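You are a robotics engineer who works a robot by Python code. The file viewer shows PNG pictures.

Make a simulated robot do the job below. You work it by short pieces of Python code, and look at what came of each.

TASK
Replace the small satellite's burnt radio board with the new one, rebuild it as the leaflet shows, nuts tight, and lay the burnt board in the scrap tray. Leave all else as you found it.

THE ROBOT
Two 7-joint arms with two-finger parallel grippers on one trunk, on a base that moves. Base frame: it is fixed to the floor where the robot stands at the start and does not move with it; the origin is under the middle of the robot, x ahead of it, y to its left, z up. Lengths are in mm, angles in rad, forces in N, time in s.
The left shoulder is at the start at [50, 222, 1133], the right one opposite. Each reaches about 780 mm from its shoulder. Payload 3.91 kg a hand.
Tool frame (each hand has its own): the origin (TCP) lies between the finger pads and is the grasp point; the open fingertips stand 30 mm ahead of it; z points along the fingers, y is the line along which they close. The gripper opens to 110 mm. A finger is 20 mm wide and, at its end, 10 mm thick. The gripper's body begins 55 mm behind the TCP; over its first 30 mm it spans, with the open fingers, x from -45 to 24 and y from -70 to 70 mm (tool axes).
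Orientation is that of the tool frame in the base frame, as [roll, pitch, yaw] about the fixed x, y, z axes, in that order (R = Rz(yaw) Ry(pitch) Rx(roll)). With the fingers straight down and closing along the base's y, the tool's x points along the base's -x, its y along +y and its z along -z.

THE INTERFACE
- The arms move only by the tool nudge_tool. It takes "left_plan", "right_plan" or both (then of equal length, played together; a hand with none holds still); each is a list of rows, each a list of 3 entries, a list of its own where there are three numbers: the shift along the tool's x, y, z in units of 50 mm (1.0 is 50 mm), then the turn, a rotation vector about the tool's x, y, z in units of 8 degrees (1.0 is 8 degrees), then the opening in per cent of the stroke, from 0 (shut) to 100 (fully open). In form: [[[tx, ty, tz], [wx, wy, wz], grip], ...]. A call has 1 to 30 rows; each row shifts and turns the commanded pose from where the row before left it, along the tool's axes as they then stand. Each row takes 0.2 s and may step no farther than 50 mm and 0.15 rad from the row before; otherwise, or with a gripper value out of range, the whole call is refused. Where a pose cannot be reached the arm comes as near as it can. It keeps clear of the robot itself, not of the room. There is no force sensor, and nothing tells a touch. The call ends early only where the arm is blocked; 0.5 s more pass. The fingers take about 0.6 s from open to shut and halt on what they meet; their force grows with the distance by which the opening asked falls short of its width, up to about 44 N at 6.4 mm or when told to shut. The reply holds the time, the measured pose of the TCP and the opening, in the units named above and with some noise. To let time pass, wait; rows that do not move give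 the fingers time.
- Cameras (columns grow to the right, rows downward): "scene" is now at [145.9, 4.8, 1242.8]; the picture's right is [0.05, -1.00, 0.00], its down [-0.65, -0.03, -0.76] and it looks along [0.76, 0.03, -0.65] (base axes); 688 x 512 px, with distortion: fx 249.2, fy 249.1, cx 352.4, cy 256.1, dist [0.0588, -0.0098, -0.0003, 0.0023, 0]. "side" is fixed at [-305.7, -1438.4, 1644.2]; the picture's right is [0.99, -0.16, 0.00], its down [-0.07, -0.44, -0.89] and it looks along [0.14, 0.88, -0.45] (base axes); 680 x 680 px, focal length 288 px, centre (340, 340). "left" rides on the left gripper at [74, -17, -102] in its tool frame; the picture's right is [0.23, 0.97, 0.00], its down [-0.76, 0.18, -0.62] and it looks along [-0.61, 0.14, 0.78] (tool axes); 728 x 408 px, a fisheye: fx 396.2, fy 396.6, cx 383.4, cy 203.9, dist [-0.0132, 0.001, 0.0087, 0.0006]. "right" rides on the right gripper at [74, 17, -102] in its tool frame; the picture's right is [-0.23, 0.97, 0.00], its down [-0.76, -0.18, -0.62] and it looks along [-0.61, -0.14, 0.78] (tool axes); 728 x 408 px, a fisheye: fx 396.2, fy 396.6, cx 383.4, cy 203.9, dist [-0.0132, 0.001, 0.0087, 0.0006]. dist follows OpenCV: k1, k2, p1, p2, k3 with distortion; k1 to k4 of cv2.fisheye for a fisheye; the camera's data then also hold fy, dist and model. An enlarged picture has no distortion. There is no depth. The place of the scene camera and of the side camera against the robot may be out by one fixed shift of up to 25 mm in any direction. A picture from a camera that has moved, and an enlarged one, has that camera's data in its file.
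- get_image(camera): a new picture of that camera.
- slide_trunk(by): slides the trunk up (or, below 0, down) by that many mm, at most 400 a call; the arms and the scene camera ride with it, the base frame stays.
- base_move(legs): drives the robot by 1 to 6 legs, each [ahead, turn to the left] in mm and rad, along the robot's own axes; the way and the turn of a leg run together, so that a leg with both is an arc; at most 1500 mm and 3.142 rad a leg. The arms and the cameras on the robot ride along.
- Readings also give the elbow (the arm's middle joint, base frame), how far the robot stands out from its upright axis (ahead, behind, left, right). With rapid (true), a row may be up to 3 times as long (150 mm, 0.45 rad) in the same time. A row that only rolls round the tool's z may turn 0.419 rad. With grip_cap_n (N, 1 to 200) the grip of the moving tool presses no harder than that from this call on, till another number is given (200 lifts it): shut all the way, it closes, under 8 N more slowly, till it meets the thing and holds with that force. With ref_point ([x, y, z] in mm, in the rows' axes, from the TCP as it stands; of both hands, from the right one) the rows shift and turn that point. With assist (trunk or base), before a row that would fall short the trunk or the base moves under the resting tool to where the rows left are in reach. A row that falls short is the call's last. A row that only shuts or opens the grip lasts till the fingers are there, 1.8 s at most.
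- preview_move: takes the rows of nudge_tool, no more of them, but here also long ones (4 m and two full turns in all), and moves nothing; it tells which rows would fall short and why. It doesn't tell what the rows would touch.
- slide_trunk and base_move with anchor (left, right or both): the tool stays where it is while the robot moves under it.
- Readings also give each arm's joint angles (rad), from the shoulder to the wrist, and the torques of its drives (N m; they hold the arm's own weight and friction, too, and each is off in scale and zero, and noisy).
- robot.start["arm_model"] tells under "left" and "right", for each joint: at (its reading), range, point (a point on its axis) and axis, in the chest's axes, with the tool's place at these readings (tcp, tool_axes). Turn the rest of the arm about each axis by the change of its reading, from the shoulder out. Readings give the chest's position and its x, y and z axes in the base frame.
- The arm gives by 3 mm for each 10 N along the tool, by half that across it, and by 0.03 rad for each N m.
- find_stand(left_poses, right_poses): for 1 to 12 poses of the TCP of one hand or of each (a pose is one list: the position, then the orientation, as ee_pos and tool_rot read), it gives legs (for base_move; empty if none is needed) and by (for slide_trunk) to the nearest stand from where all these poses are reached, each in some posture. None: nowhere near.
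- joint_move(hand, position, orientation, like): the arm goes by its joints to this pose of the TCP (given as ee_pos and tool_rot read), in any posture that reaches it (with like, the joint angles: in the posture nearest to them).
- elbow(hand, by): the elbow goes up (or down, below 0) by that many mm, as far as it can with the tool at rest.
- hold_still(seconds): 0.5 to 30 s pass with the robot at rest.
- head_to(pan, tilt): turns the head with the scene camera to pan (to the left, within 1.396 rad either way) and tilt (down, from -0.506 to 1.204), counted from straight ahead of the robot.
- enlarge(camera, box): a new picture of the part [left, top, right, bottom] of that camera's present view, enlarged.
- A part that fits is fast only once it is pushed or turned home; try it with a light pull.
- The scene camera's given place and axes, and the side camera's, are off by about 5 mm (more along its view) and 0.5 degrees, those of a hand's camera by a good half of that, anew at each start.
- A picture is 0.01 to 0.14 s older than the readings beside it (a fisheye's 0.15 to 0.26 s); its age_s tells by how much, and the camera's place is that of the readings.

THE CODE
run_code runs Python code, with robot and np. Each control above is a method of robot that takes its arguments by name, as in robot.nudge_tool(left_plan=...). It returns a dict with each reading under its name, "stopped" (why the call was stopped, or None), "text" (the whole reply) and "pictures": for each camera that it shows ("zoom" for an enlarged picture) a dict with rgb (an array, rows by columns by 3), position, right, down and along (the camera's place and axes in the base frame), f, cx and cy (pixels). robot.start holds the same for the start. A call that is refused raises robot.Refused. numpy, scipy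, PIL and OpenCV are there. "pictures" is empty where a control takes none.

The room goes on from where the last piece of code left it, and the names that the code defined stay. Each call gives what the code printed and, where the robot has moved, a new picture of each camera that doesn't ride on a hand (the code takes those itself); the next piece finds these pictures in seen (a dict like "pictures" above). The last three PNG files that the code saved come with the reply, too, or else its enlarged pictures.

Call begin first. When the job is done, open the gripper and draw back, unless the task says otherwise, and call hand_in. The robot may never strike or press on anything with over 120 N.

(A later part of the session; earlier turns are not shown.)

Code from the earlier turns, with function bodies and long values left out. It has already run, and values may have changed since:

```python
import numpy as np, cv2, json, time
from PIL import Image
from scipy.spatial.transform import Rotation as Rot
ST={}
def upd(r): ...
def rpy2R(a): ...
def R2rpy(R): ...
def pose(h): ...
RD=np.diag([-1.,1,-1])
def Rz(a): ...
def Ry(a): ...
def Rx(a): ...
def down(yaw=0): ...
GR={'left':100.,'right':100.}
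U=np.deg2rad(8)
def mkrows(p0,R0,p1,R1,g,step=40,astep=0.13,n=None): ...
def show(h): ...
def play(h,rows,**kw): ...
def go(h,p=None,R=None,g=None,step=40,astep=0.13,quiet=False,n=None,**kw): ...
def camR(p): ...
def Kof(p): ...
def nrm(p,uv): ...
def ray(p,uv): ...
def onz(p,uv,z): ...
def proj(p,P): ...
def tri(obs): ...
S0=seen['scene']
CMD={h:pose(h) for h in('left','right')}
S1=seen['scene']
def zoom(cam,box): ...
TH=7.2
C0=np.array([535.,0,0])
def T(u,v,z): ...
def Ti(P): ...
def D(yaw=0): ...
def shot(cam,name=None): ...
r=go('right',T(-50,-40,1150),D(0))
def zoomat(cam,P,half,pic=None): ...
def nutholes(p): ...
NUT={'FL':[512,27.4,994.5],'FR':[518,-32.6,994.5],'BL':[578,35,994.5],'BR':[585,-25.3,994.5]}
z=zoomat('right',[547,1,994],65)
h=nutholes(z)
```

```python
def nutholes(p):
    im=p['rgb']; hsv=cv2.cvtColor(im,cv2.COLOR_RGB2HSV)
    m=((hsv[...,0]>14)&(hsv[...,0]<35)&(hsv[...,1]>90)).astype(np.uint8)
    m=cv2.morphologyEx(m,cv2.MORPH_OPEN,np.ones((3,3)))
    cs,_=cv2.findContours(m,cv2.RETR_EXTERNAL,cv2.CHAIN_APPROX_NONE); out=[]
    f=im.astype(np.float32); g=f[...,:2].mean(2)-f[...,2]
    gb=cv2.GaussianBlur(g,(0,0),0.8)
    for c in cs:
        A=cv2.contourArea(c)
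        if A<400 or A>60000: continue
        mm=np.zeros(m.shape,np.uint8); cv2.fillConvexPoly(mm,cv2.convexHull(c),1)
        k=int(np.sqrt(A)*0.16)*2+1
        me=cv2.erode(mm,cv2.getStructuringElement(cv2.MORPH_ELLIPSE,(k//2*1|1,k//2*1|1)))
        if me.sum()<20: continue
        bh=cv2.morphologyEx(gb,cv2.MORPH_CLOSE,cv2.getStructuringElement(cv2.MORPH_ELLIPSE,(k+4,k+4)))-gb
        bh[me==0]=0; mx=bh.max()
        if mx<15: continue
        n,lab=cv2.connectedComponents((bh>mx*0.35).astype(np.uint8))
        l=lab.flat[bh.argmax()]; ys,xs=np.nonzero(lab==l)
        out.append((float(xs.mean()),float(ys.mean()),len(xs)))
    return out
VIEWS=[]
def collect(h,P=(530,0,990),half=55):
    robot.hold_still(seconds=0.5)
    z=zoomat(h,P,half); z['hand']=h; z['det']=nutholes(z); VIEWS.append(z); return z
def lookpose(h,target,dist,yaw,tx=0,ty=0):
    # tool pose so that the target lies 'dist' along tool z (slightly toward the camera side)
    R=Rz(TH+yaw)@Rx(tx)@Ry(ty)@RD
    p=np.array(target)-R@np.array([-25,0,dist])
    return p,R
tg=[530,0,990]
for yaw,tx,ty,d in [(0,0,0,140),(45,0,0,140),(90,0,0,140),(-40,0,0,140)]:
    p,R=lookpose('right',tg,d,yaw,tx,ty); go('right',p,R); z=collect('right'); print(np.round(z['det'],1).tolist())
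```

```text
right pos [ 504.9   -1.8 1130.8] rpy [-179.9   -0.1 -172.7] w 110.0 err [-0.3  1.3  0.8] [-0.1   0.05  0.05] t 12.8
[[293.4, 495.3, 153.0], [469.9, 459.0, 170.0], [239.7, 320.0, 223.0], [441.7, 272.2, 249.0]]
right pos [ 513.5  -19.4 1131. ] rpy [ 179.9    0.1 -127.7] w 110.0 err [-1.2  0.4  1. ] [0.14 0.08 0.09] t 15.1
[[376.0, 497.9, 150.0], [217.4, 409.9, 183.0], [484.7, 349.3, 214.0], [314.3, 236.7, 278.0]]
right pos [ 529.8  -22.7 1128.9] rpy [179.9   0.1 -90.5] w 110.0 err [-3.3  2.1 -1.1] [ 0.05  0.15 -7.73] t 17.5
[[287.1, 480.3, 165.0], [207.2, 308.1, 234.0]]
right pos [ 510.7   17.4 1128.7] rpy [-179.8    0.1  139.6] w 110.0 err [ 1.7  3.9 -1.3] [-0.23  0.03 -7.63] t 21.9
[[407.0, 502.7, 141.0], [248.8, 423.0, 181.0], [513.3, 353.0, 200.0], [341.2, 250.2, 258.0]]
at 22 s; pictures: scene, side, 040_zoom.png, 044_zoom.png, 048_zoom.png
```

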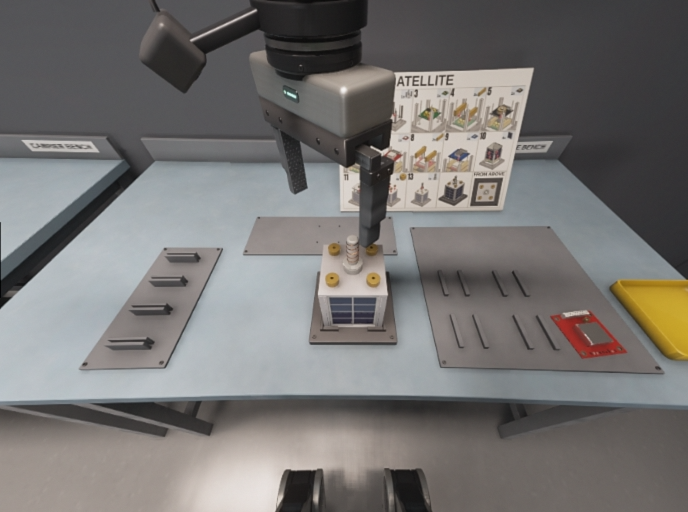

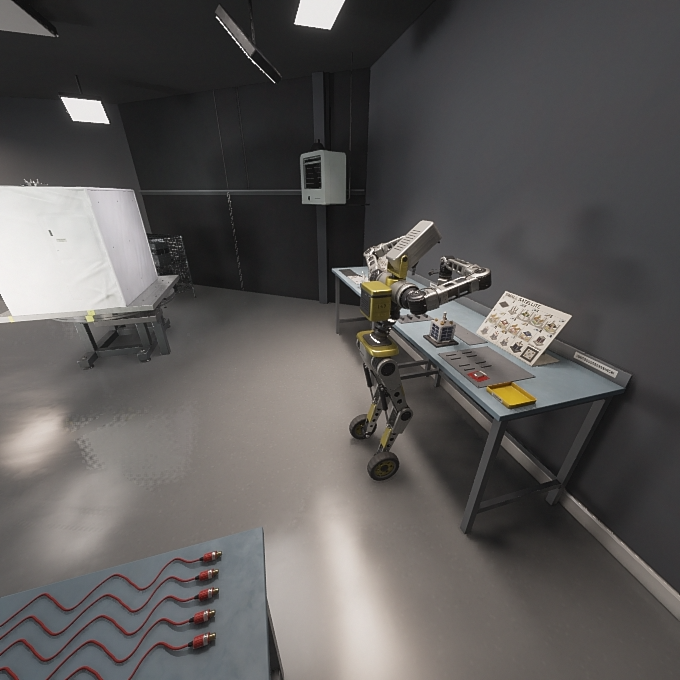

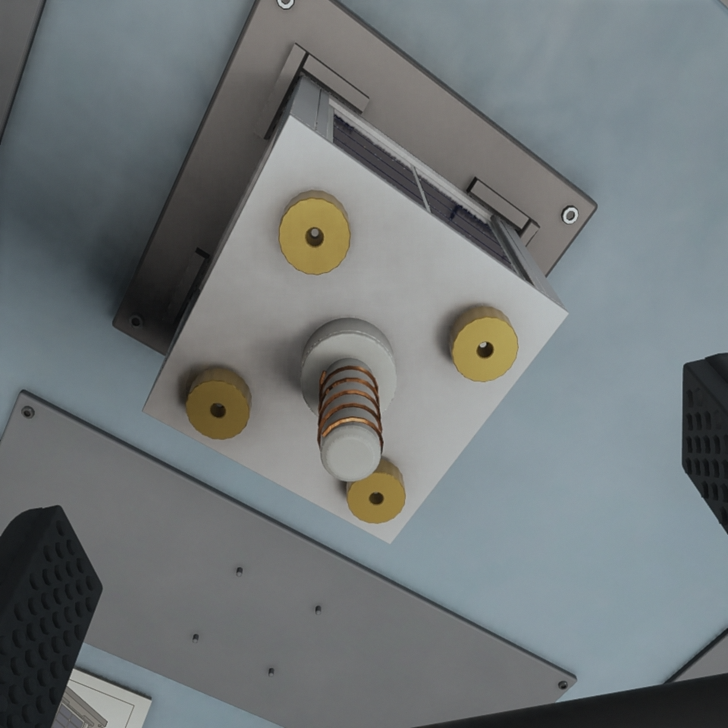

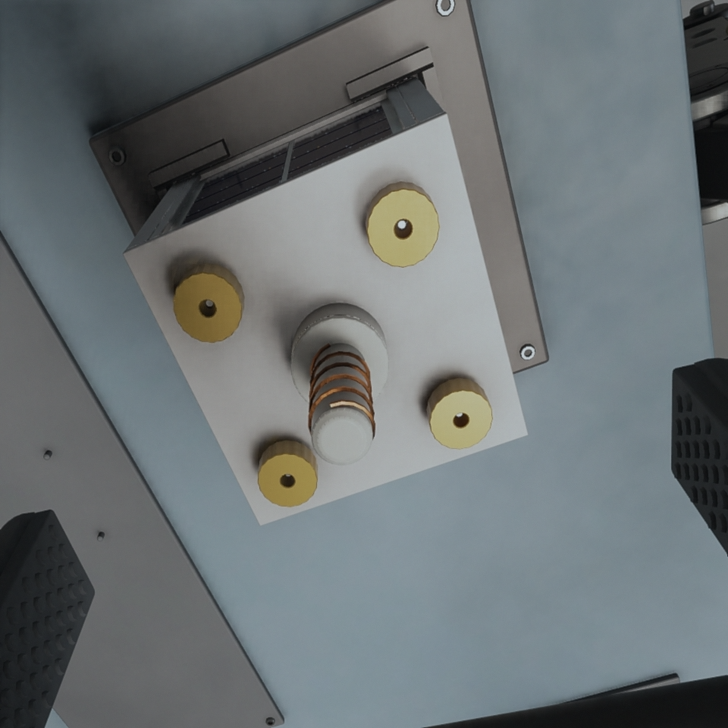

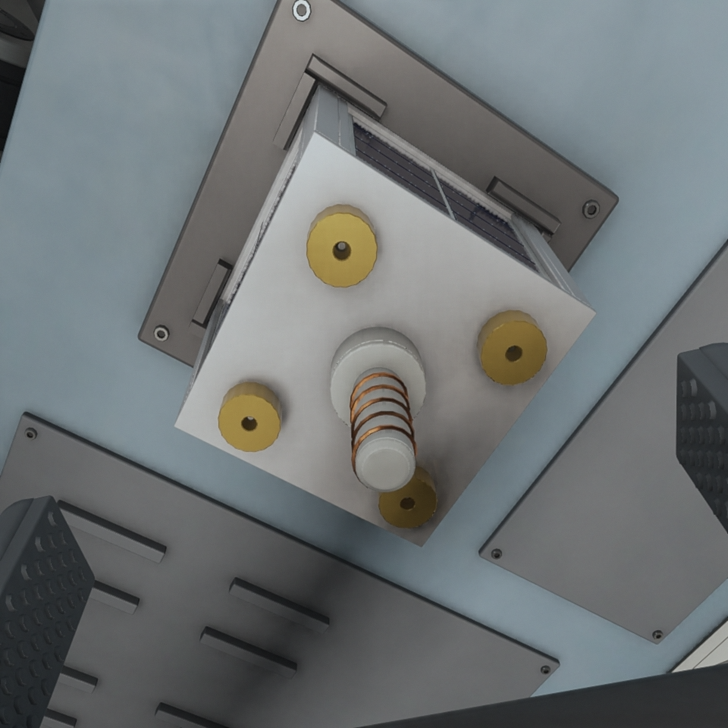

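```python
def read(s=0.5): return upd(robot.hold_still(seconds=s))
read(); CMD['right']=pose('right')
r=go('right',T(-30,0,1130),D(0))
print(r['text'][-500:], r['pictures'].keys())
for i in range(4): read(); show('right')
for i in range(3):
    r=go('right',CMD['right'][0]+[0.5,0,0])
for i in range(2): read(); show('right')
for i in range(3):
    r=go('right',CMD['right'][0]+[0,0,0])
print(ST['chest position'])
```

```text
right pos [ 504.7   -5.1 1132.5] rpy [ 179.9    0.2 -173. ] w 110.0 err [-0.5 -1.3  2.5] [ 0.11 -0.16 -0.18] t 24.8
les: [1.834, 0.279, -1.424, 1.841, -1.267, 1.709, -1.532]
right_joint torques: [9.94, 0.46, 4.71, -1.42, 0.05, -0.12, -0.07]
right_elbow: [527.6, -287.7, 1276.2]
right joints allow a turn about the tool's z of: [5.411, -1.396]
trunk travel left (down, up): [-440.0, 42.0]
robot x, y, heading: [165.1, -46.3, 0.125]
stands out: [399.0, 293.0, 569.0, 339.0]
chest position: [166.2, -47.5, 1196.3]
chest axes: [[0.9918, 0.1277, 0.0], [-0.1277, 0.9918, 0.0], [0.0, 0.0, 1.0]]
head pan, tilt: [0.0, 0.852] dict_keys([])
right pos [ 504.7   -5.2 1132.6] rpy [ 179.8    0.2 -173. ] w 110.0 err [-0.5 -1.4  2.6] [ 0.23 -0.15 -0.18] t 25.3
right pos [ 504.8   -5.2 1132.6] rpy [ 179.8    0.2 -173. ] w 110.0 err [-0.4 -1.4  2.6] [ 0.23 -0.15 -0.18] t 25.8
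right pos [ 504.8   -5.2 1132.6] rpy [ 179.8    0.2 -173. ] w 110.0 err [-0.4 -1.4  2.6] [ 0.23 -0.15 -0.18] t 26.3
right pos [ 504.7   -5.2 1132.6] rpy [ 179.8    0.2 -173. ] w 110.0 err [-0.5 -1.4  2.6] [ 0.23 -0.15 -0.18] t 26.8
right pos [ 504.7   -5.2 1132.6] rpy [ 179.8    0.2 -173. ] w 110.0 err [-1.  -1.4  2.6] [ 0.23 -0.15 -0.18] t 27.1
right pos [ 505.3   -4.3 1130.6] rpy [ 179.8    0.2 -173. ] w 110.0 err [-0.9 -0.5  0.6] [ 0.23 -0.15 -0.18] t 27.5
right pos [ 505.3   -4.5 1130.5] rpy [ 179.8    0.2 -173. ] w 110.0 err [-1.4 -0.7  0.5] [ 0.23 -0.15 -0.18] t 28.1
right pos [ 505.3   -4.5 1130.4] rpy [ 179.8    0.2 -173. ] w 110.0 err [-1.4 -0.7  0.4] [ 0.23 -0.15 -0.18] t 28.6
right pos [ 505.2   -4.5 1130.4] rpy [ 179.8    0.2 -173. ] w 110.0 err [-1.5 -0.7  0.4] [ 0.23 -0.15 -0.18] t 29.1
right pos [ 505.3   -4.5 1130.5] rpy [ 179.8    0.2 -173. ] w 110.0 err [-1.4 -0.7  0.5] [ 0.23 -0.15 -0.18] t 29.4
right pos [ 505.3   -4.5 1130.5] rpy [ 179.8    0.2 -173. ] w 110.0 err [-1.4 -0.7  0.5] [ 0.23 -0.15 -0.18] t 29.7
right pos [ 505.3   -4.5 1130.5] rpy [ 179.8    0.2 -173. ] w 110.0 err [-1.4 -0.7  0.5] [ 0.23 -0.15 -0.18] t 30.0
[166.2, -47.6, 1196.3]
at 30 s; pictures: scene, side
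```

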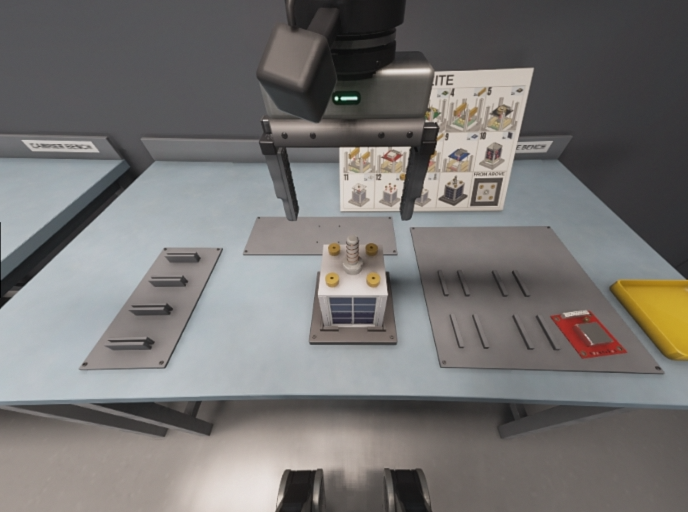

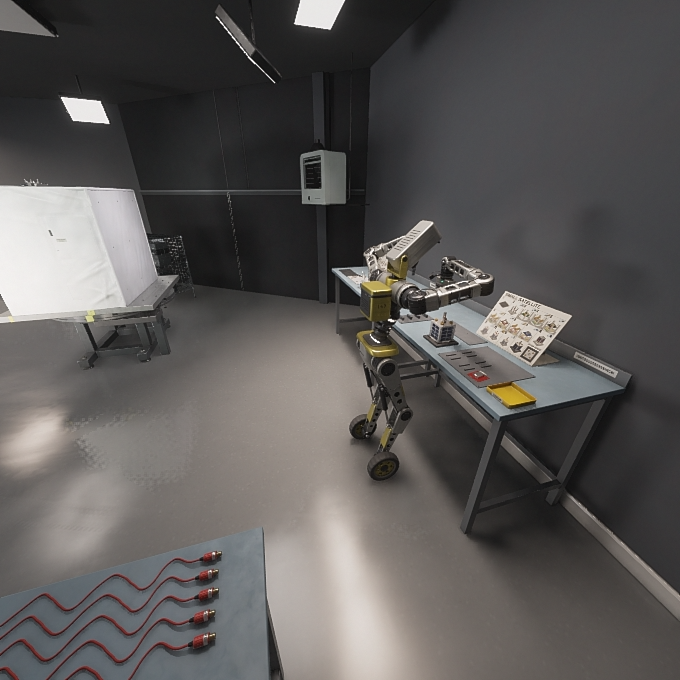

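```python
KNOWN=('time_s','left_','right_','trunk travel','robot x','stands out','chest ','head pan','left joints','right joints')
def extra(r): return [l for l in r['text'].split('\n') if not l.startswith(KNOWN)]
def perr(h):
    p,R=pose(h); return CMD[h][0]-p, Rot.from_matrix(CMD[h][1]@R.T).as_rotvec()
class Short(Exception): pass
def play(h,rows,**kw):
    r=None
    for i in range(0,len(rows),30):
        r=upd(robot.nudge_tool(**{h+'_plan':rows[i:i+30]},**kw))
        ex=extra(r)
        if r['stopped'] or ex:
            print('NOTE',r['stopped'],ex)
        if r['stopped'] or any('short' in e or 'reach' in e for e in ex):
            CMD[h]=pose(h); show(h); raise Short(str(r['stopped'])+str(ex))
    return r
def fine(h,tol=0.3,atol=0.15,it=8,gain=0.8,mask=(1,1,1),verbose=False,lim=4):
    for i in range(it):
        e,w=perr(h); e=e*np.array(mask)
        if verbose: print('  ',e.round(2),np.rad2deg(w).round(2))
        if np.linalg.norm(e)<tol and np.rad2deg(np.linalg.norm(w))<atol: break
        if np.linalg.norm(e)>lim or np.rad2deg(np.linalg.norm(w))>3: print('fine: large error',e,np.rad2deg(w)); break
        R=CMD[h][1]
        row=[(R.T@e*gain/50).tolist(),(R.T@w*gain/U).tolist(),GR[h]]
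        play(h,[row,[[0,0,0],[0,0,0],GR[h]]])
    return i
for tgt in [T(-30,0,1130),T(-10,20,1120),T(-40,-20,1125)]:
    go('right',tgt,D(0)); n=fine('right',verbose=True); print(n); show('right')
```

```text
right pos [ 504.7   -3.9 1131.4] rpy [ 179.8    0.2 -173. ] w 110.0 err [-0.5 -0.1  1.4] [ 0.23 -0.15 -0.18] t 30.5
   [ 0.54  0.14 -1.4 ] [-0.23  0.15  0.18]
   [0.64 1.34 0.  ] [-0.23  0.15  0.18]
   [-0.16 -1.26 -1.5 ] [-0.23  0.15  0.29]
   [-1.16  0.34  1.8 ] [ 0.58 -0.21 -0.28]
   [ 1.24 -0.26  1.3 ] [-0.06  0.22 -0.23]
   [-0.36 -0.56 -1.5 ] [ 0.01 -0.35  0.29]
   [-0.06  0.54  0.6 ] [-0.16  0.09 -0.34]
   [-0.56  1.24 -1.  ] [-0.1   0.05  0.29]
7
right pos [ 505.1   -3.1 1129.4] rpy [ 180.     0.1 -173. ] w 110.0 err [-0.1  0.7 -0.6] [-0.02 -0.06 -0.18] t 34.6
right pos [ 523.2   19.9 1118.4] rpy [-180.    -0.1 -172.6] w 110.0 err [ 0.6  1.3 -1.6] [-0.04  0.05  0.23] t 35.3
   [-0.63 -1.31  1.6 ] [ 0.04 -0.05 -0.23]
   [ 1.07  0.09 -1.3 ] [ 0.04 -0.05 -0.05]
   [-0.33 -0.81 -0.1 ] [ 0.04 -0.05 -0.05]
   [-0.03  0.79 -0.7 ] [ 0.04 -0.05 -0.05]
   [-0.93 -1.91  1.1 ] [0.03 0.   0.29]
   [ 1.57  0.09 -0.4 ] [ 0.04 -0.05 -0.11]
   [-0.53  1.69 -0.9 ] [ 0.04 -0.05 -0.11]
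   [-0.23 -0.31  1.4 ] [ 0.04 -0.05 -0.11]
7
right pos [ 522.9   18.1 1120.4] rpy [ 180.     0.5 -173.1] w 110.0 err [ 0.3 -0.5  0.4] [ 0.03 -0.46 -0.29] t 39.7
right pos [ 496.2  -24.7 1125.1] rpy [ 179.9    0.5 -173.1] w 110.0 err [-1.6  0.2  0.1] [ 0.15 -0.44 -0.29] t 40.6
   [ 1.62 -0.16 -0.1 ] [-0.15  0.44  0.29]
   [-1.08  1.14 -0.3 ] [ 0.05 -0.11 -0.11]
   [-0.88 -0.86 -0.7 ] [ 0.04 -0.05 -0.11]
   [ 0.42 -1.26  0.8 ] [-0.04  0.05  0.46]
   [0.82 1.54 0.1 ] [-0.03 -0.06 -0.11]
   [-0.68 -1.76  0.2 ] [-0.03 -0.06 -0.11]
   [0.42 1.34 0.  ] [-0.03 -0.06 -0.11]
   [ 0.02  0.04 -1.9 ] [-0.03 -0.06 -0.11]
7
right pos [ 500.6  -25.9 1123.4] rpy [ 180.    -0.1 -172.7] w 110.0 err [ 2.8 -1.  -1.6] [0.03 0.06 0.11] t 44.9
at 45 s; pictures: scene, side
```

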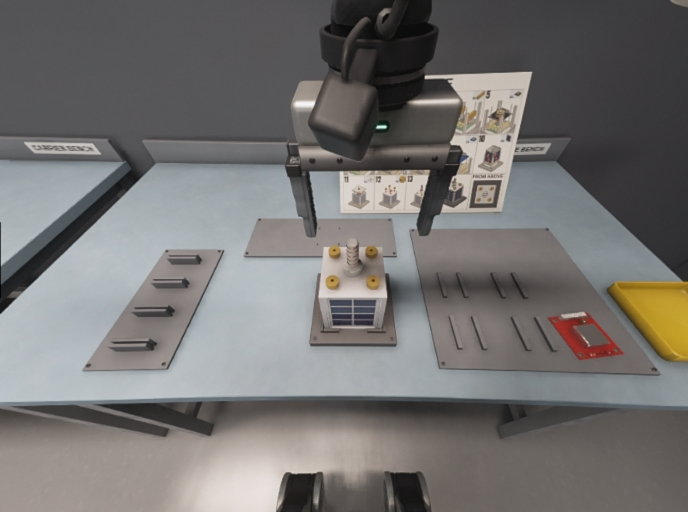

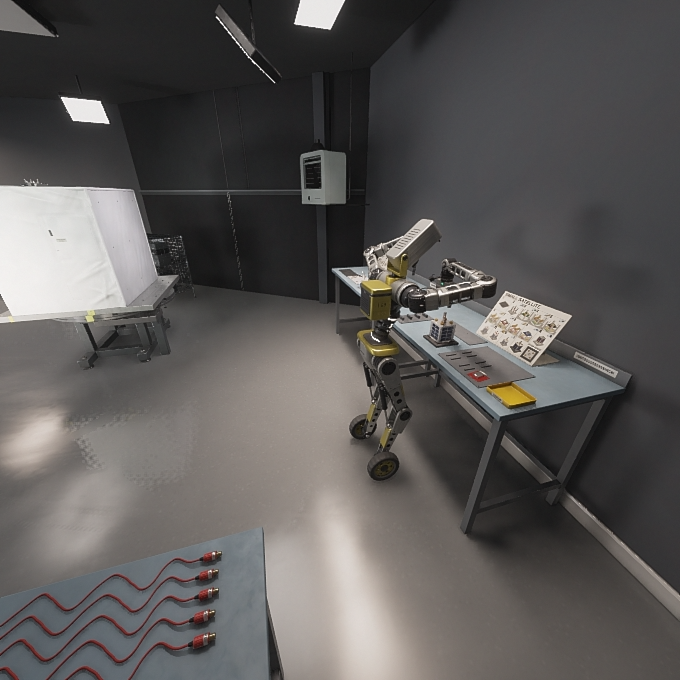

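```python
def e1(h):
    e,w=perr(h); return (-e).round(2).tolist(),(-np.rad2deg(w)).round(2).tolist(),ST['chest position'],ST[h+'_joint angles'],ST['time_s']
Z=lambda h:[[0,0,0],[0,0,0],GR[h]]
h='right'
for i in range(4):
    play(h,[Z(h)]*5); print(e1(h))
print('steps')
R=CMD[h][1]
for i in range(12):
    play(h,[[(R.T@np.array([-0.3,0,0])/50).tolist(),[0,0,0],100],Z(h)]); print(e1(h))
```

```text
([2.88, -1.14, -1.5], [0.03, 0.06, 0.11], [165.9, -47.2, 1203.7], [1.801, 0.349, -1.426, 1.936, -1.286, 1.698, -1.522], 46.0)
([2.88, -1.14, -1.5], [0.03, 0.06, 0.11], [165.9, -47.2, 1203.7], [1.801, 0.349, -1.426, 1.936, -1.286, 1.698, -1.522], 47.1)
([2.78, -1.14, -1.5], [0.03, 0.06, 0.11], [165.9, -47.2, 1203.7], [1.801, 0.349, -1.426, 1.936, -1.286, 1.698, -1.522], 48.2)
([2.78, -1.14, -1.5], [0.03, 0.06, 0.11], [165.9, -47.2, 1203.7], [1.801, 0.349, -1.426, 1.936, -1.286, 1.698, -1.522], 49.3)
steps
([-0.12, 0.96, -1.7], [0.03, 0.06, 0.11], [165.9, -47.2, 1203.7], [1.801, 0.347, -1.426, 1.936, -1.286, 1.696, -1.517], 49.8)
([-0.22, 0.96, -1.6], [0.03, 0.06, 0.11], [165.9, -47.2, 1203.7], [1.801, 0.346, -1.426, 1.936, -1.286, 1.696, -1.517], 50.3)
([-0.22, 0.96, -1.6], [0.03, 0.06, 0.11], [165.9, -47.2, 1203.7], [1.801, 0.346, -1.426, 1.936, -1.286, 1.696, -1.517], 50.8)
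([0.28, -1.84, -2.6], [0.03, 0.06, 0.11], [165.9, -47.2, 1203.7], [1.799, 0.351, -1.426, 1.944, -1.286, 1.696, -1.513], 51.6)
([0.28, -1.94, -2.7], [0.03, 0.06, 0.11], [165.9, -47.2, 1203.7], [1.799, 0.351, -1.428, 1.944, -1.286, 1.695, -1.513], 52.1)
([0.28, -1.94, -2.7], [0.03, 0.06, 0.11], [165.9, -47.2, 1203.7], [1.799, 0.351, -1.426, 1.944, -1.286, 1.696, -1.513], 52.6)
([-2.22, -0.24, -3.7], [0.03, 0.06, 0.11], [165.9, -47.2, 1203.7], [1.799, 0.351, -1.426, 1.946, -1.286, 1.695, -1.51], 53.1)
([-2.22, -0.24, -3.6], [0.03, 0.06, 0.11], [165.9, -47.2, 1203.7], [1.801, 0.351, -1.426, 1.948, -1.286, 1.695, -1.51], 53.6)
([-2.22, -0.24, -3.6], [0.03, 0.06, 0.11], [165.9, -47.2, 1203.7], [1.801, 0.351, -1.426, 1.946, -1.286, 1.695, -1.51], 54.1)
([-1.52, -0.74, -2.6], [0.03, 0.06, 0.11], [165.9, -47.2, 1203.7], [1.801, 0.351, -1.424, 1.946, -1.283, 1.696, -1.511], 54.7)
([-1.62, -0.94, -1.6], [0.03, 0.06, 0.11], [165.9, -47.2, 1203.7], [1.803, 0.351, -1.424, 1.95, -1.283, 1.696, -1.508], 55.2)
([-1.62, -0.84, -1.5], [0.03, 0.06, 0.11], [165.9, -47.2, 1203.7], [1.803, 0.351, -1.424, 1.95, -1.283, 1.696, -1.508], 55.7)
at 56 s; pictures: scene, side
```

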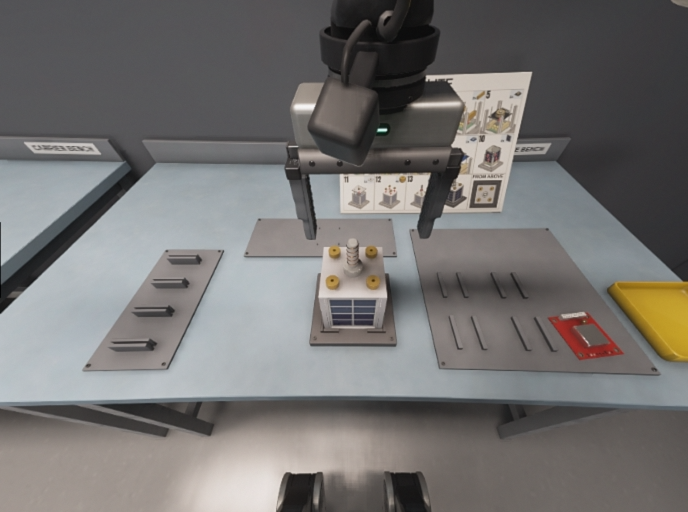

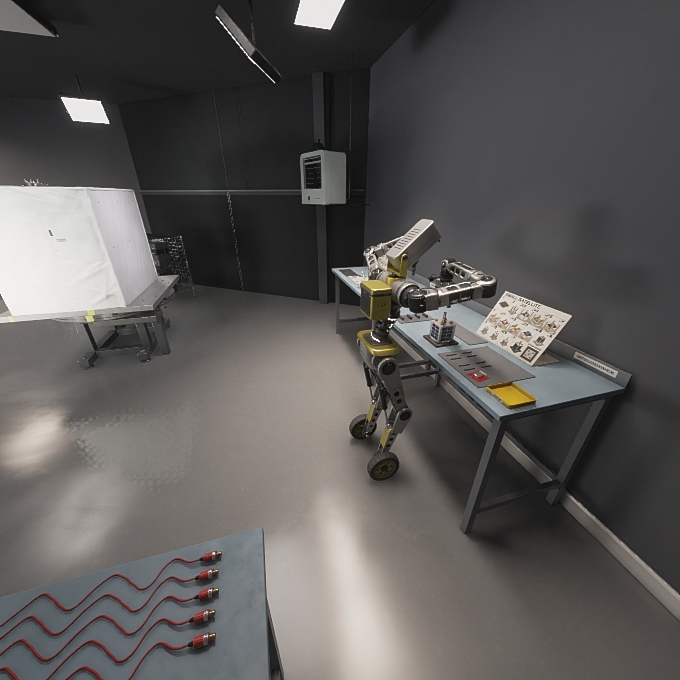

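```python
def e2(h):
    e,w=perr(h); return (-e).round(1).tolist(),(-np.rad2deg(w)).round(2).tolist(),round(ST['chest position'][2],1),ST['time_s']
go(h,T(-30,0,1130),D(0))
print('2mm down')
for i in range(8):
    go(h,CMD[h][0]+[0,0,-2],quiet=True); print(e2(h))
print('up/down 10')
for i in range(8):
    go(h,CMD[h][0]+[0,0,10*(-1)**i],quiet=True); print(e2(h))
print('slow 10 in 10 rows')
for i in range(6):
    go(h,CMD[h][0]+[0,0,10*(-1)**i],quiet=True,n=10); print(e2(h))
print('slow 10 in 25 rows')
for i in range(4):
    go(h,CMD[h][0]+[0,0,10*(-1)**i],quiet=True,n=25); print(e2(h))
```

```text
right pos [ 503.    -4.2 1128.4] rpy [-179.9   -0.1 -172.7] w 110.0 err [-2.2 -0.4 -1.6] [-0.1   0.1   0.11] t 56.4
2mm down
([-2.5, -1.6, -2.8], [0.03, 0.06, 0.11], 1203.7, 57.1)
([-2.9, 0.7, -2.2], [0.03, 0.06, 0.11], 1203.7, 57.6)
([-3.2, -0.4, -0.6], [0.03, 0.06, 0.11], 1203.7, 58.1)
([-2.5, -0.2, -1.3], [0.03, 0.06, 0.11], 1203.7, 58.6)
([-2.6, -0.2, -1.5], [0.03, 0.06, 0.11], 1203.7, 59.1)
([-2.3, -0.8, -0.3], [0.03, 0.06, 0.11], 1203.7, 59.6)
([-2.8, -0.6, -1.2], [0.03, 0.06, 0.11], 1203.7, 60.1)
([-3.3, -0.2, -2.4], [0.03, 0.06, 0.11], 1203.7, 60.6)
up/down 10
([-3.2, -0.8, -2.5], [0.03, 0.06, 0.11], 1203.7, 61.2)
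([-3.4, -1.8, -2.0], [0.03, 0.06, 0.11], 1203.7, 61.8)
([-3.8, -0.6, -2.4], [0.03, 0.06, 0.11], 1203.7, 62.4)
([-2.5, -0.0, -2.1], [0.03, 0.06, 0.11], 1203.7, 63.0)
([-3.4, -0.6, -1.7], [0.03, 0.06, 0.11], 1203.7, 63.6)
([-3.5, -1.4, -1.7], [0.03, 0.06, 0.11], 1203.7, 64.2)
([-3.1, -1.3, -0.4], [0.03, 0.06, 0.11], 1203.7, 64.8)
([-3.9, -1.0, -1.0], [0.03, 0.06, 0.11], 1203.7, 65.5)
slow 10 in 10 rows
([-2.5, 1.3, -1.5], [0.03, 0.06, 0.11], 1203.7, 67.7)
([-4.6, -1.2, -1.1], [0.03, 0.06, 0.11], 1204.8, 70.0)
([-2.7, -0.7, -3.0], [0.03, 0.06, 0.11], 1204.8, 72.3)
([-5.0, -2.2, -1.7], [0.03, 0.06, 0.11], 1204.8, 74.4)
([-2.6, -0.9, -1.5], [0.03, 0.06, 0.11], 1204.8, 76.6)
([-3.4, 0.4, -1.5], [0.03, 0.06, 0.11], 1204.8, 78.8)
slow 10 in 25 rows
([-2.5, -1.7, -0.8], [0.03, 0.06, 0.11], 1204.8, 84.1)
([-2.5, 0.5, -1.7], [0.03, 0.06, 0.11], 1204.8, 89.2)
([-4.7, -1.5, -2.1], [0.03, 0.06, 0.11], 1204.8, 94.3)
([-1.9, -1.3, -1.8], [0.03, 0.06, 0.11], 1204.8, 99.4)
at 99 s; pictures: scene, side
```

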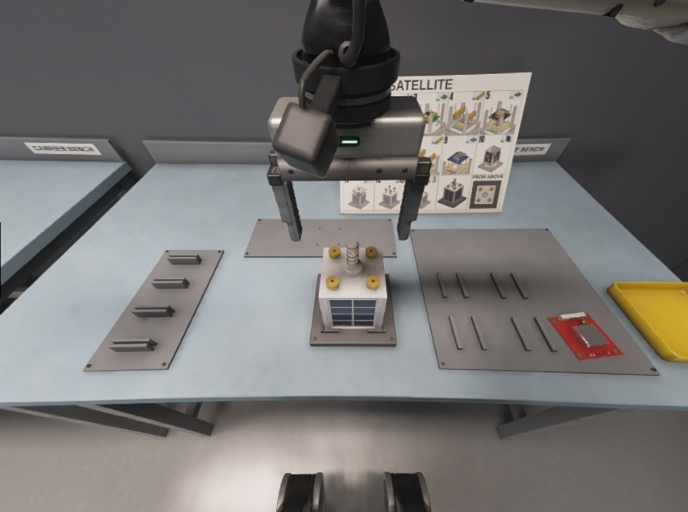

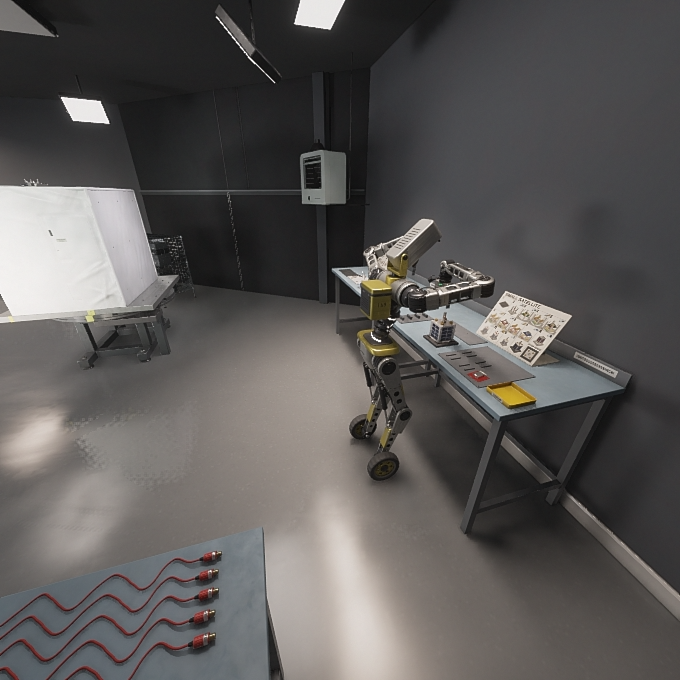

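```python
def slide(dz,quiet=True):
    z0=ST['chest position'][2]
    r=upd(robot.slide_trunk(by=float(dz)))
    ex=extra(r)
    if r['stopped'] or ex: print('NOTE',r['stopped'],ex)
    for k in CMD: CMD[k]=(CMD[k][0]+[0,0,dz],CMD[k][1])
    return r
print(e2(h))
for dz in [-2,-2,-5,-10,1,0.5,3,15.5]:
    slide(dz); print(dz,e2(h),ST['chest position'])
go(h,CMD[h][0]+[0,0,2],quiet=True); print(e2(h))
go(h,CMD[h][0]+[0,0,2],quiet=True); print(e2(h))
```

```text
([-1.9, -1.3, -1.8], [0.03, 0.06, 0.11], 1204.8, 99.4)
-2 ([-3.9, -0.7, -1.2], [0.03, 0.06, 0.11], 1200.4, 100.2) [167.2, -48.9, 1200.4]
-2 ([-2.0, 0.3, -0.9], [0.03, 0.06, 0.11], 1200.5, 100.7) [167.2, -48.9, 1200.5]
-5 ([-2.9, -2.2, -1.7], [0.03, 0.06, 0.11], 1196.0, 101.5) [167.1, -48.5, 1196.0]
-10 ([-2.0, -1.7, -1.0], [0.03, 0.06, 0.11], 1185.1, 102.4) [165.5, -48.1, 1185.1]
1 ([-2.7, -2.1, -2.3], [0.03, 0.06, 0.11], 1185.1, 102.9) [165.6, -48.1, 1185.1]
0.5 ([-2.7, -2.0, -2.7], [0.03, 0.06, 0.11], 1185.1, 103.4) [165.6, -48.1, 1185.1]
3 ([-3.7, -1.4, -0.2], [0.03, 0.06, 0.11], 1187.9, 104.2) [166.0, -48.1, 1187.9]
15.5 ([-2.5, -0.5, -2.1], [0.03, 0.06, 0.11], 1202.8, 105.0) [165.7, -47.3, 1202.8]
([-2.1, -2.3, -2.9], [0.03, 0.06, 0.11], 1202.8, 105.5)
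([-2.5, -1.3, -2.0], [0.03, 0.06, 0.11], 1202.8, 106.0)
at 106 s; pictures: scene, side
```

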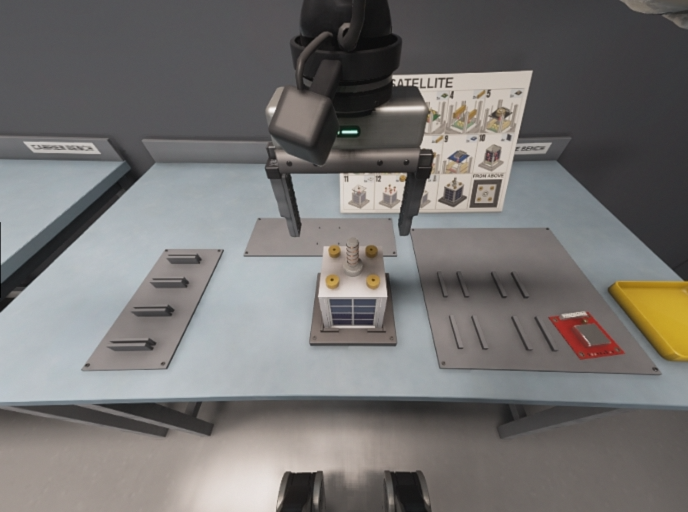

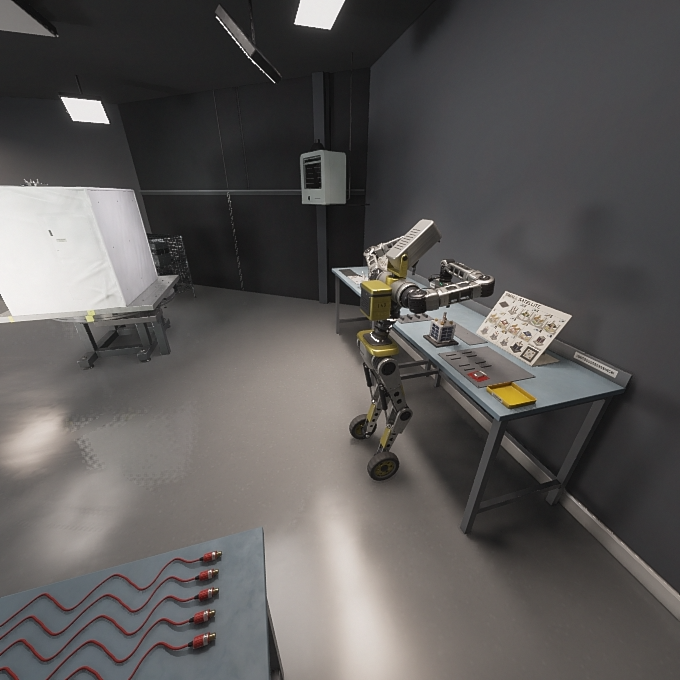

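```python
z0=zoomat(h,(530,0,990),50); pic=shot(h)
uv=proj(pic,(530,0,990))[0]; BOX=[uv[0]-100,uv[1]-100,uv[0]+100,uv[1]+100]; BOX[1]=max(BOX[1],0); BOX[3]=BOX[1]+200
out=[]
for i in range(7):
    go(h,CMD[h][0]+[0,0,10],quiet=True); go(h,CMD[h][0]+[0,0,-10],quiet=True); read()
    z=zoom(h,BOX); d=np.array(sorted(nutholes(z)))[:,:2]
    pr=proj(z,(530,0,990))[0]
    print(e2(h)[0],'meas px',d.mean(0).round(1),len(d),'pred px',pr.round(1), z['f'])
```

```text
[-4.6, -4.0, -2.8] meas px [362.1 400. ] 4 pred px [361.7 410.6] 1271.0
[-1.9, -2.0, -3.8] meas px [360.2 396.3] 4 pred px [356.3 404.4] 1271.0
[-3.4, -2.1, -1.4] meas px [355.5 393.4] 4 pred px [355.6 399.4] 1271.0
[-2.4, -0.8, -2.0] meas px [355.5 394.2] 4 pred px [349.5 401.4] 1271.0
[-4.2, -1.7, -2.1] meas px [356.2 398.2] 4 pred px [349.9 396.8] 1271.0
[-3.2, -1.7, -0.7] meas px [356.4 397.2] 4 pred px [349.8 395.9] 1271.0
[-2.6, -3.1, -1.6] meas px [361.1 397.6] 4 pred px [360.1 403.9] 1271.0
at 118 s; pictures: scene, side, 171_zoom.png, 175_zoom.png, 179_zoom.png
```

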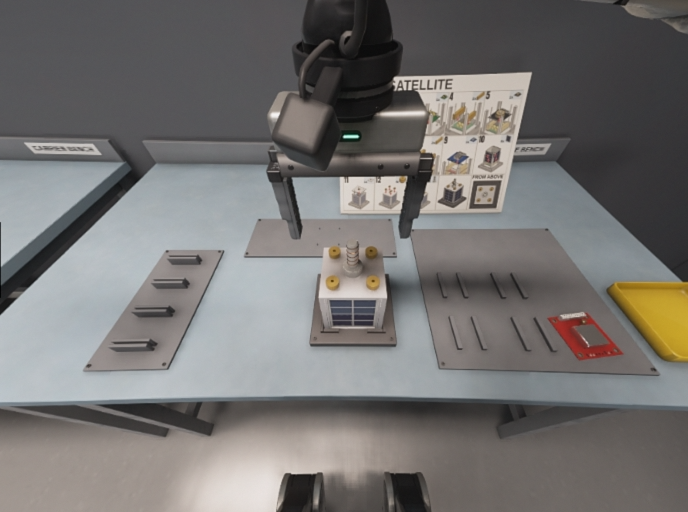

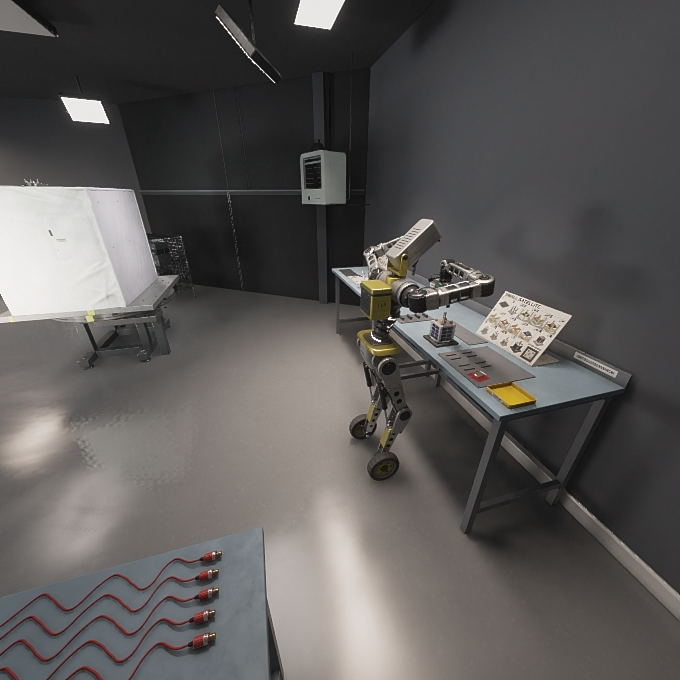

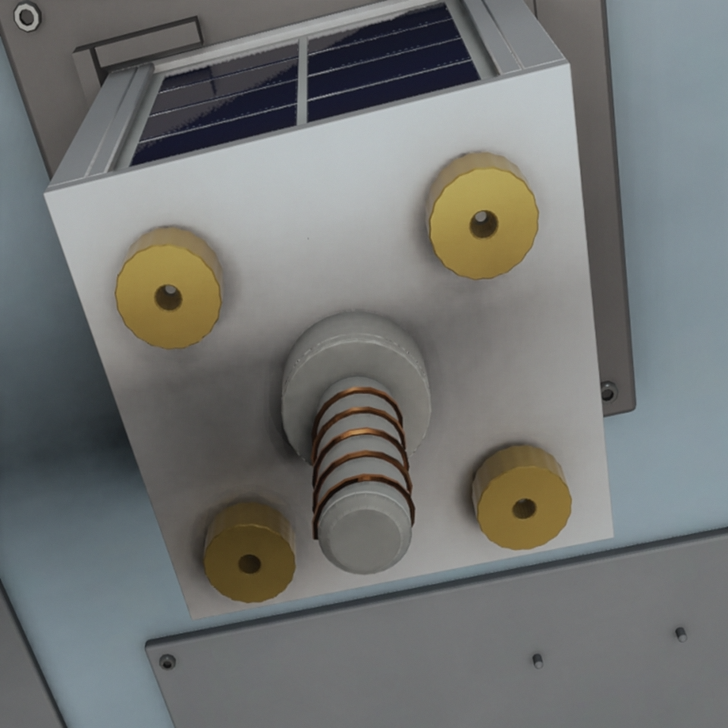

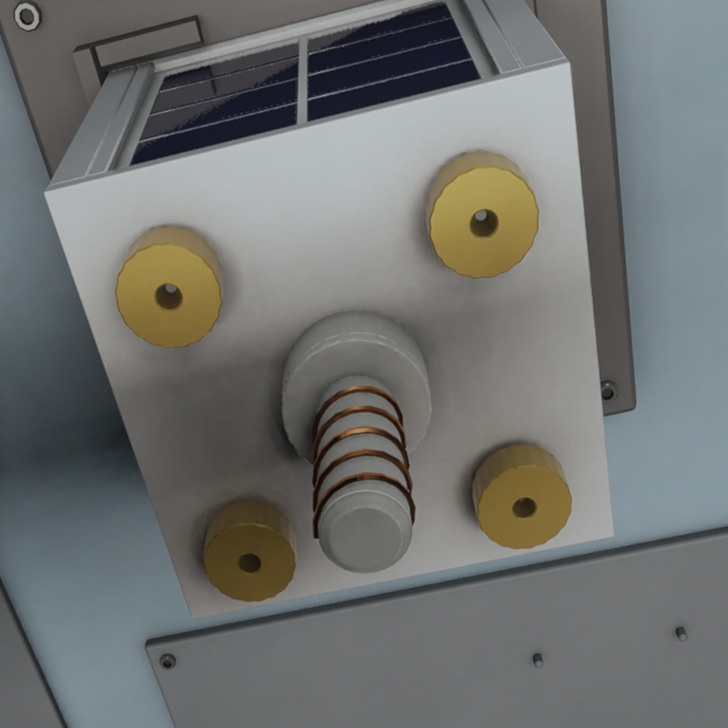

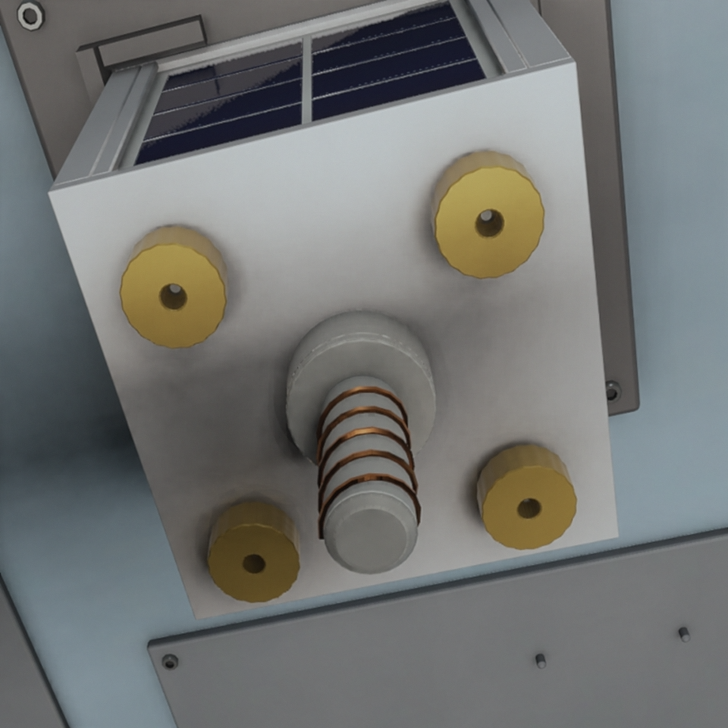

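```python
def sk(v): return np.array([[0,-v[2],v[1]],[v[2],0,-v[0]],[-v[1],v[0],0.]])
COV={}; LAST={}
def resync(h):
    CMD[h]=pose(h); COV[h]=np.diag([1.2**2]*3+[0.004**2]*3); LAST[h]=pose(h)
def kupd(h):
    p,R=pose(h); e=np.r_[p-CMD[h][0],Rot.from_matrix(R@CMD[h][1].T).as_rotvec()]
    if np.linalg.norm(e[:3])>6 or np.linalg.norm(e[3:])>0.03: print('!! large error',h,e[:3].round(1),np.rad2deg(e[3:]).round(1)); return
    idx=[]
    if np.linalg.norm(p-LAST[h][0])>0.4: idx+=[0,1,2]
    if Rot.from_matrix(R@LAST[h][1].T).magnitude()>0.01: idx+=[3,4,5]
    LAST[h]=(p,R if 3 in idx else LAST[h][1])
    if not idx: return
    Hm=np.eye(6)[idx]; Rm=np.diag(np.array([0.85**2]*3+[0.003**2]*3)[idx]); P=COV[h]
    K=P@Hm.T@np.linalg.inv(Hm@P@Hm.T+Rm); dx=K@e[idx]; COV[h]=(np.eye(6)-K@Hm)@P
    CMD[h]=(CMD[h][0]+dx[:3],Rot.from_rotvec(dx[3:]).as_matrix()@CMD[h][1])
def play(h,rows,**kw):
    r=None
    for i in range(0,len(rows),30):
        r=upd(robot.nudge_tool(**{h+'_plan':rows[i:i+30]},**kw))
        ex=extra(r)
        if r['stopped'] or ex: print('NOTE',r['stopped'],ex)
        if r['stopped'] or any('short' in e or 'reach' in e for e in ex):
            resync(h); show(h); raise Short(str(r['stopped'])+str(ex))
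    return r
def go(h,p=None,R=None,g=None,step=40,astep=0.13,quiet=False,n=None,free=True,**kw):
    p0,R0=CMD[h]
    p=p0 if p is None else np.array(p,float); R=R0 if R is None else R
    if g is not None: GR[h]=float(g)
    rows=mkrows(p0,R0,p,R,GR[h],step,astep,n)
    F=np.eye(6); F[:3,3:]=-sk(p-p0); d=np.linalg.norm(p-p0)
    COV[h]=F@COV[h]@F.T+np.diag([(0.02**2+(0.0008*d)**2)]*3+[1e-5**2+(1e-6*d)**2]*3)
    CMD[h]=(p.copy(),R.copy())
    r=play(h,rows,**kw)
    if not quiet: show(h)
    if free: kupd(h)
    return r
def show(h):
    p,R=pose(h); e=Rot.from_matrix(R@CMD[h][1].T).as_rotvec()
    print(h,'T',Ti(p).round(1),'yaw %.1f'%yawof(R),'w',ST[h+'_gripper_width'],'err',((p-CMD[h][0])@Rz(TH)).round(1),np.rad2deg(e@Rz(TH)).round(2),'t',ST['time_s'])
def yawof(R): return (np.rad2deg(np.arctan2(-R[1,0],-R[0,0]))-TH+180)%360-180
read(); resync('left'); resync('right')
def collect(h,P=(530,0,990),half=55):
    robot.hold_still(seconds=0.5)
    z=zoomat(h,P,half); z['hand']=h; z['det']=nutholes(z); z['cmd']=CMD[h]; z['meas']=pose(h); VIEWS.append(z); return z
for yaw,tx,ty,d in [(0,0,0,130),(0,18,0,150),(0,-18,0,150),(0,0,18,150),(0,0,-18,150),(60,0,0,130),(60,0,15,150),(20,-15,-15,150),(-30,0,0,130),(-70,0,0,130),(-110,0,0,135),(-150,0,0,135),(-150,15,0,150),(-90,0,15,150),(-90,-15,0,150),(-45,0,-15,150),(0,0,0,115)]:
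    p,R=lookpose('right',tg,d,yaw,tx,ty); go('right',p,R); z=collect('right'); print(len(z['det']))
```

```text
right T [ -32.     2.6 1121.7] yaw -0.1 w 110.0 err [-2.1  2.   1.7] [-0.09 -0.23 -0.12] t 118.7
4
right T [ -29.3  -45.2 1130.9] yaw -0.3 w 110.0 err [ 0.7  0.5 -1.8] [-0.09 -0.4  -0.35] t 120.2
4
right T [ -29.1   48.4 1132.3] yaw -0.2 w 110.0 err [ 0.9  1.4 -0.4] [-0.2  -0.06 -0.18] t 122.1
3
right T [  18.1    0.6 1140.3] yaw 0.1 w 110.0 err [ 0.5  0.  -0.1] [ 0.14 -0.24  0.06] t 123.8
2
right T [ -74.6   -1.4 1124.2] yaw -0.1 w 110.0 err [ 0.5 -2.  -0.7] [0.31 0.18 0.04] t 125.8
4
right T [ -17.4  -20.9 1119.6] yaw 60.0 w 110.0 err [ 0.1  0.1 -0.4] [0.13 0.23 0.04] t 128.4
4
right T [   2.    13.6 1142.3] yaw 59.8 w 110.0 err [-0.4  0.2  0.9] [ 0.04  0.21 -0.24] t 130.0
2
right T [ -75.7   12.9 1125.1] yaw 24.1 w 110.0 err [0.7 0.1 1.4] [ 0.12 -0.28  0.15] t 132.3
5
right T [ -26.2   12.2 1119.3] yaw -30.2 w 110.0 err [ 0.4 -0.9 -0.7] [-0.12  0.2  -0.21] t 134.8
3
right T [ -12.5   24.8 1119.3] yaw -70.1 w 110.0 err [ 1.   0.6 -0.7] [-0.2  -0.11 -0.14] t 136.9
4
right T [   4.6   23.7 1124.2] yaw -109.9 w 110.0 err [ 1.  -0.4 -0.8] [-0.11  0.2   0.09] t 138.9
4
right T [  16.2   14.5 1124.8] yaw -149.9 w 110.0 err [-0.4  1.4 -0.2] [-0.02 -0.14  0.1 ] t 141.1
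4
right T [  -2.1   47.4 1134.9] yaw -149.8 w 110.0 err [0.7 0.7 0. ] [-0.22  0.07  0.16] t 142.6
4
right T [  -4.2  -14.2 1141. ] yaw -90.0 w 110.0 err [ 0.7 -0.1 -0.4] [ 0.13 -0.2  -0.02] t 145.3
2
right T [  32.8   25.9 1133.8] yaw -89.7 w 110.0 err [-1.1  0.3 -1.1] [0.11 0.27 0.26] t 146.9
4
right T [ -52.    44.7 1128.4] yaw -44.8 w 110.0 err [-2.5 -0.5 -0. ] [-0.19  0.09  0.18] t 149.3
3
right T [ -30.6   -1.5 1105.7] yaw -0.1 w 110.0 err [-0.7 -2.1  0.7] [ 0.15 -0.23 -0.12] t 151.6
4
at 152 s; pictures: scene, side, 241_zoom.png, 245_zoom.png, 249_zoom.png
```

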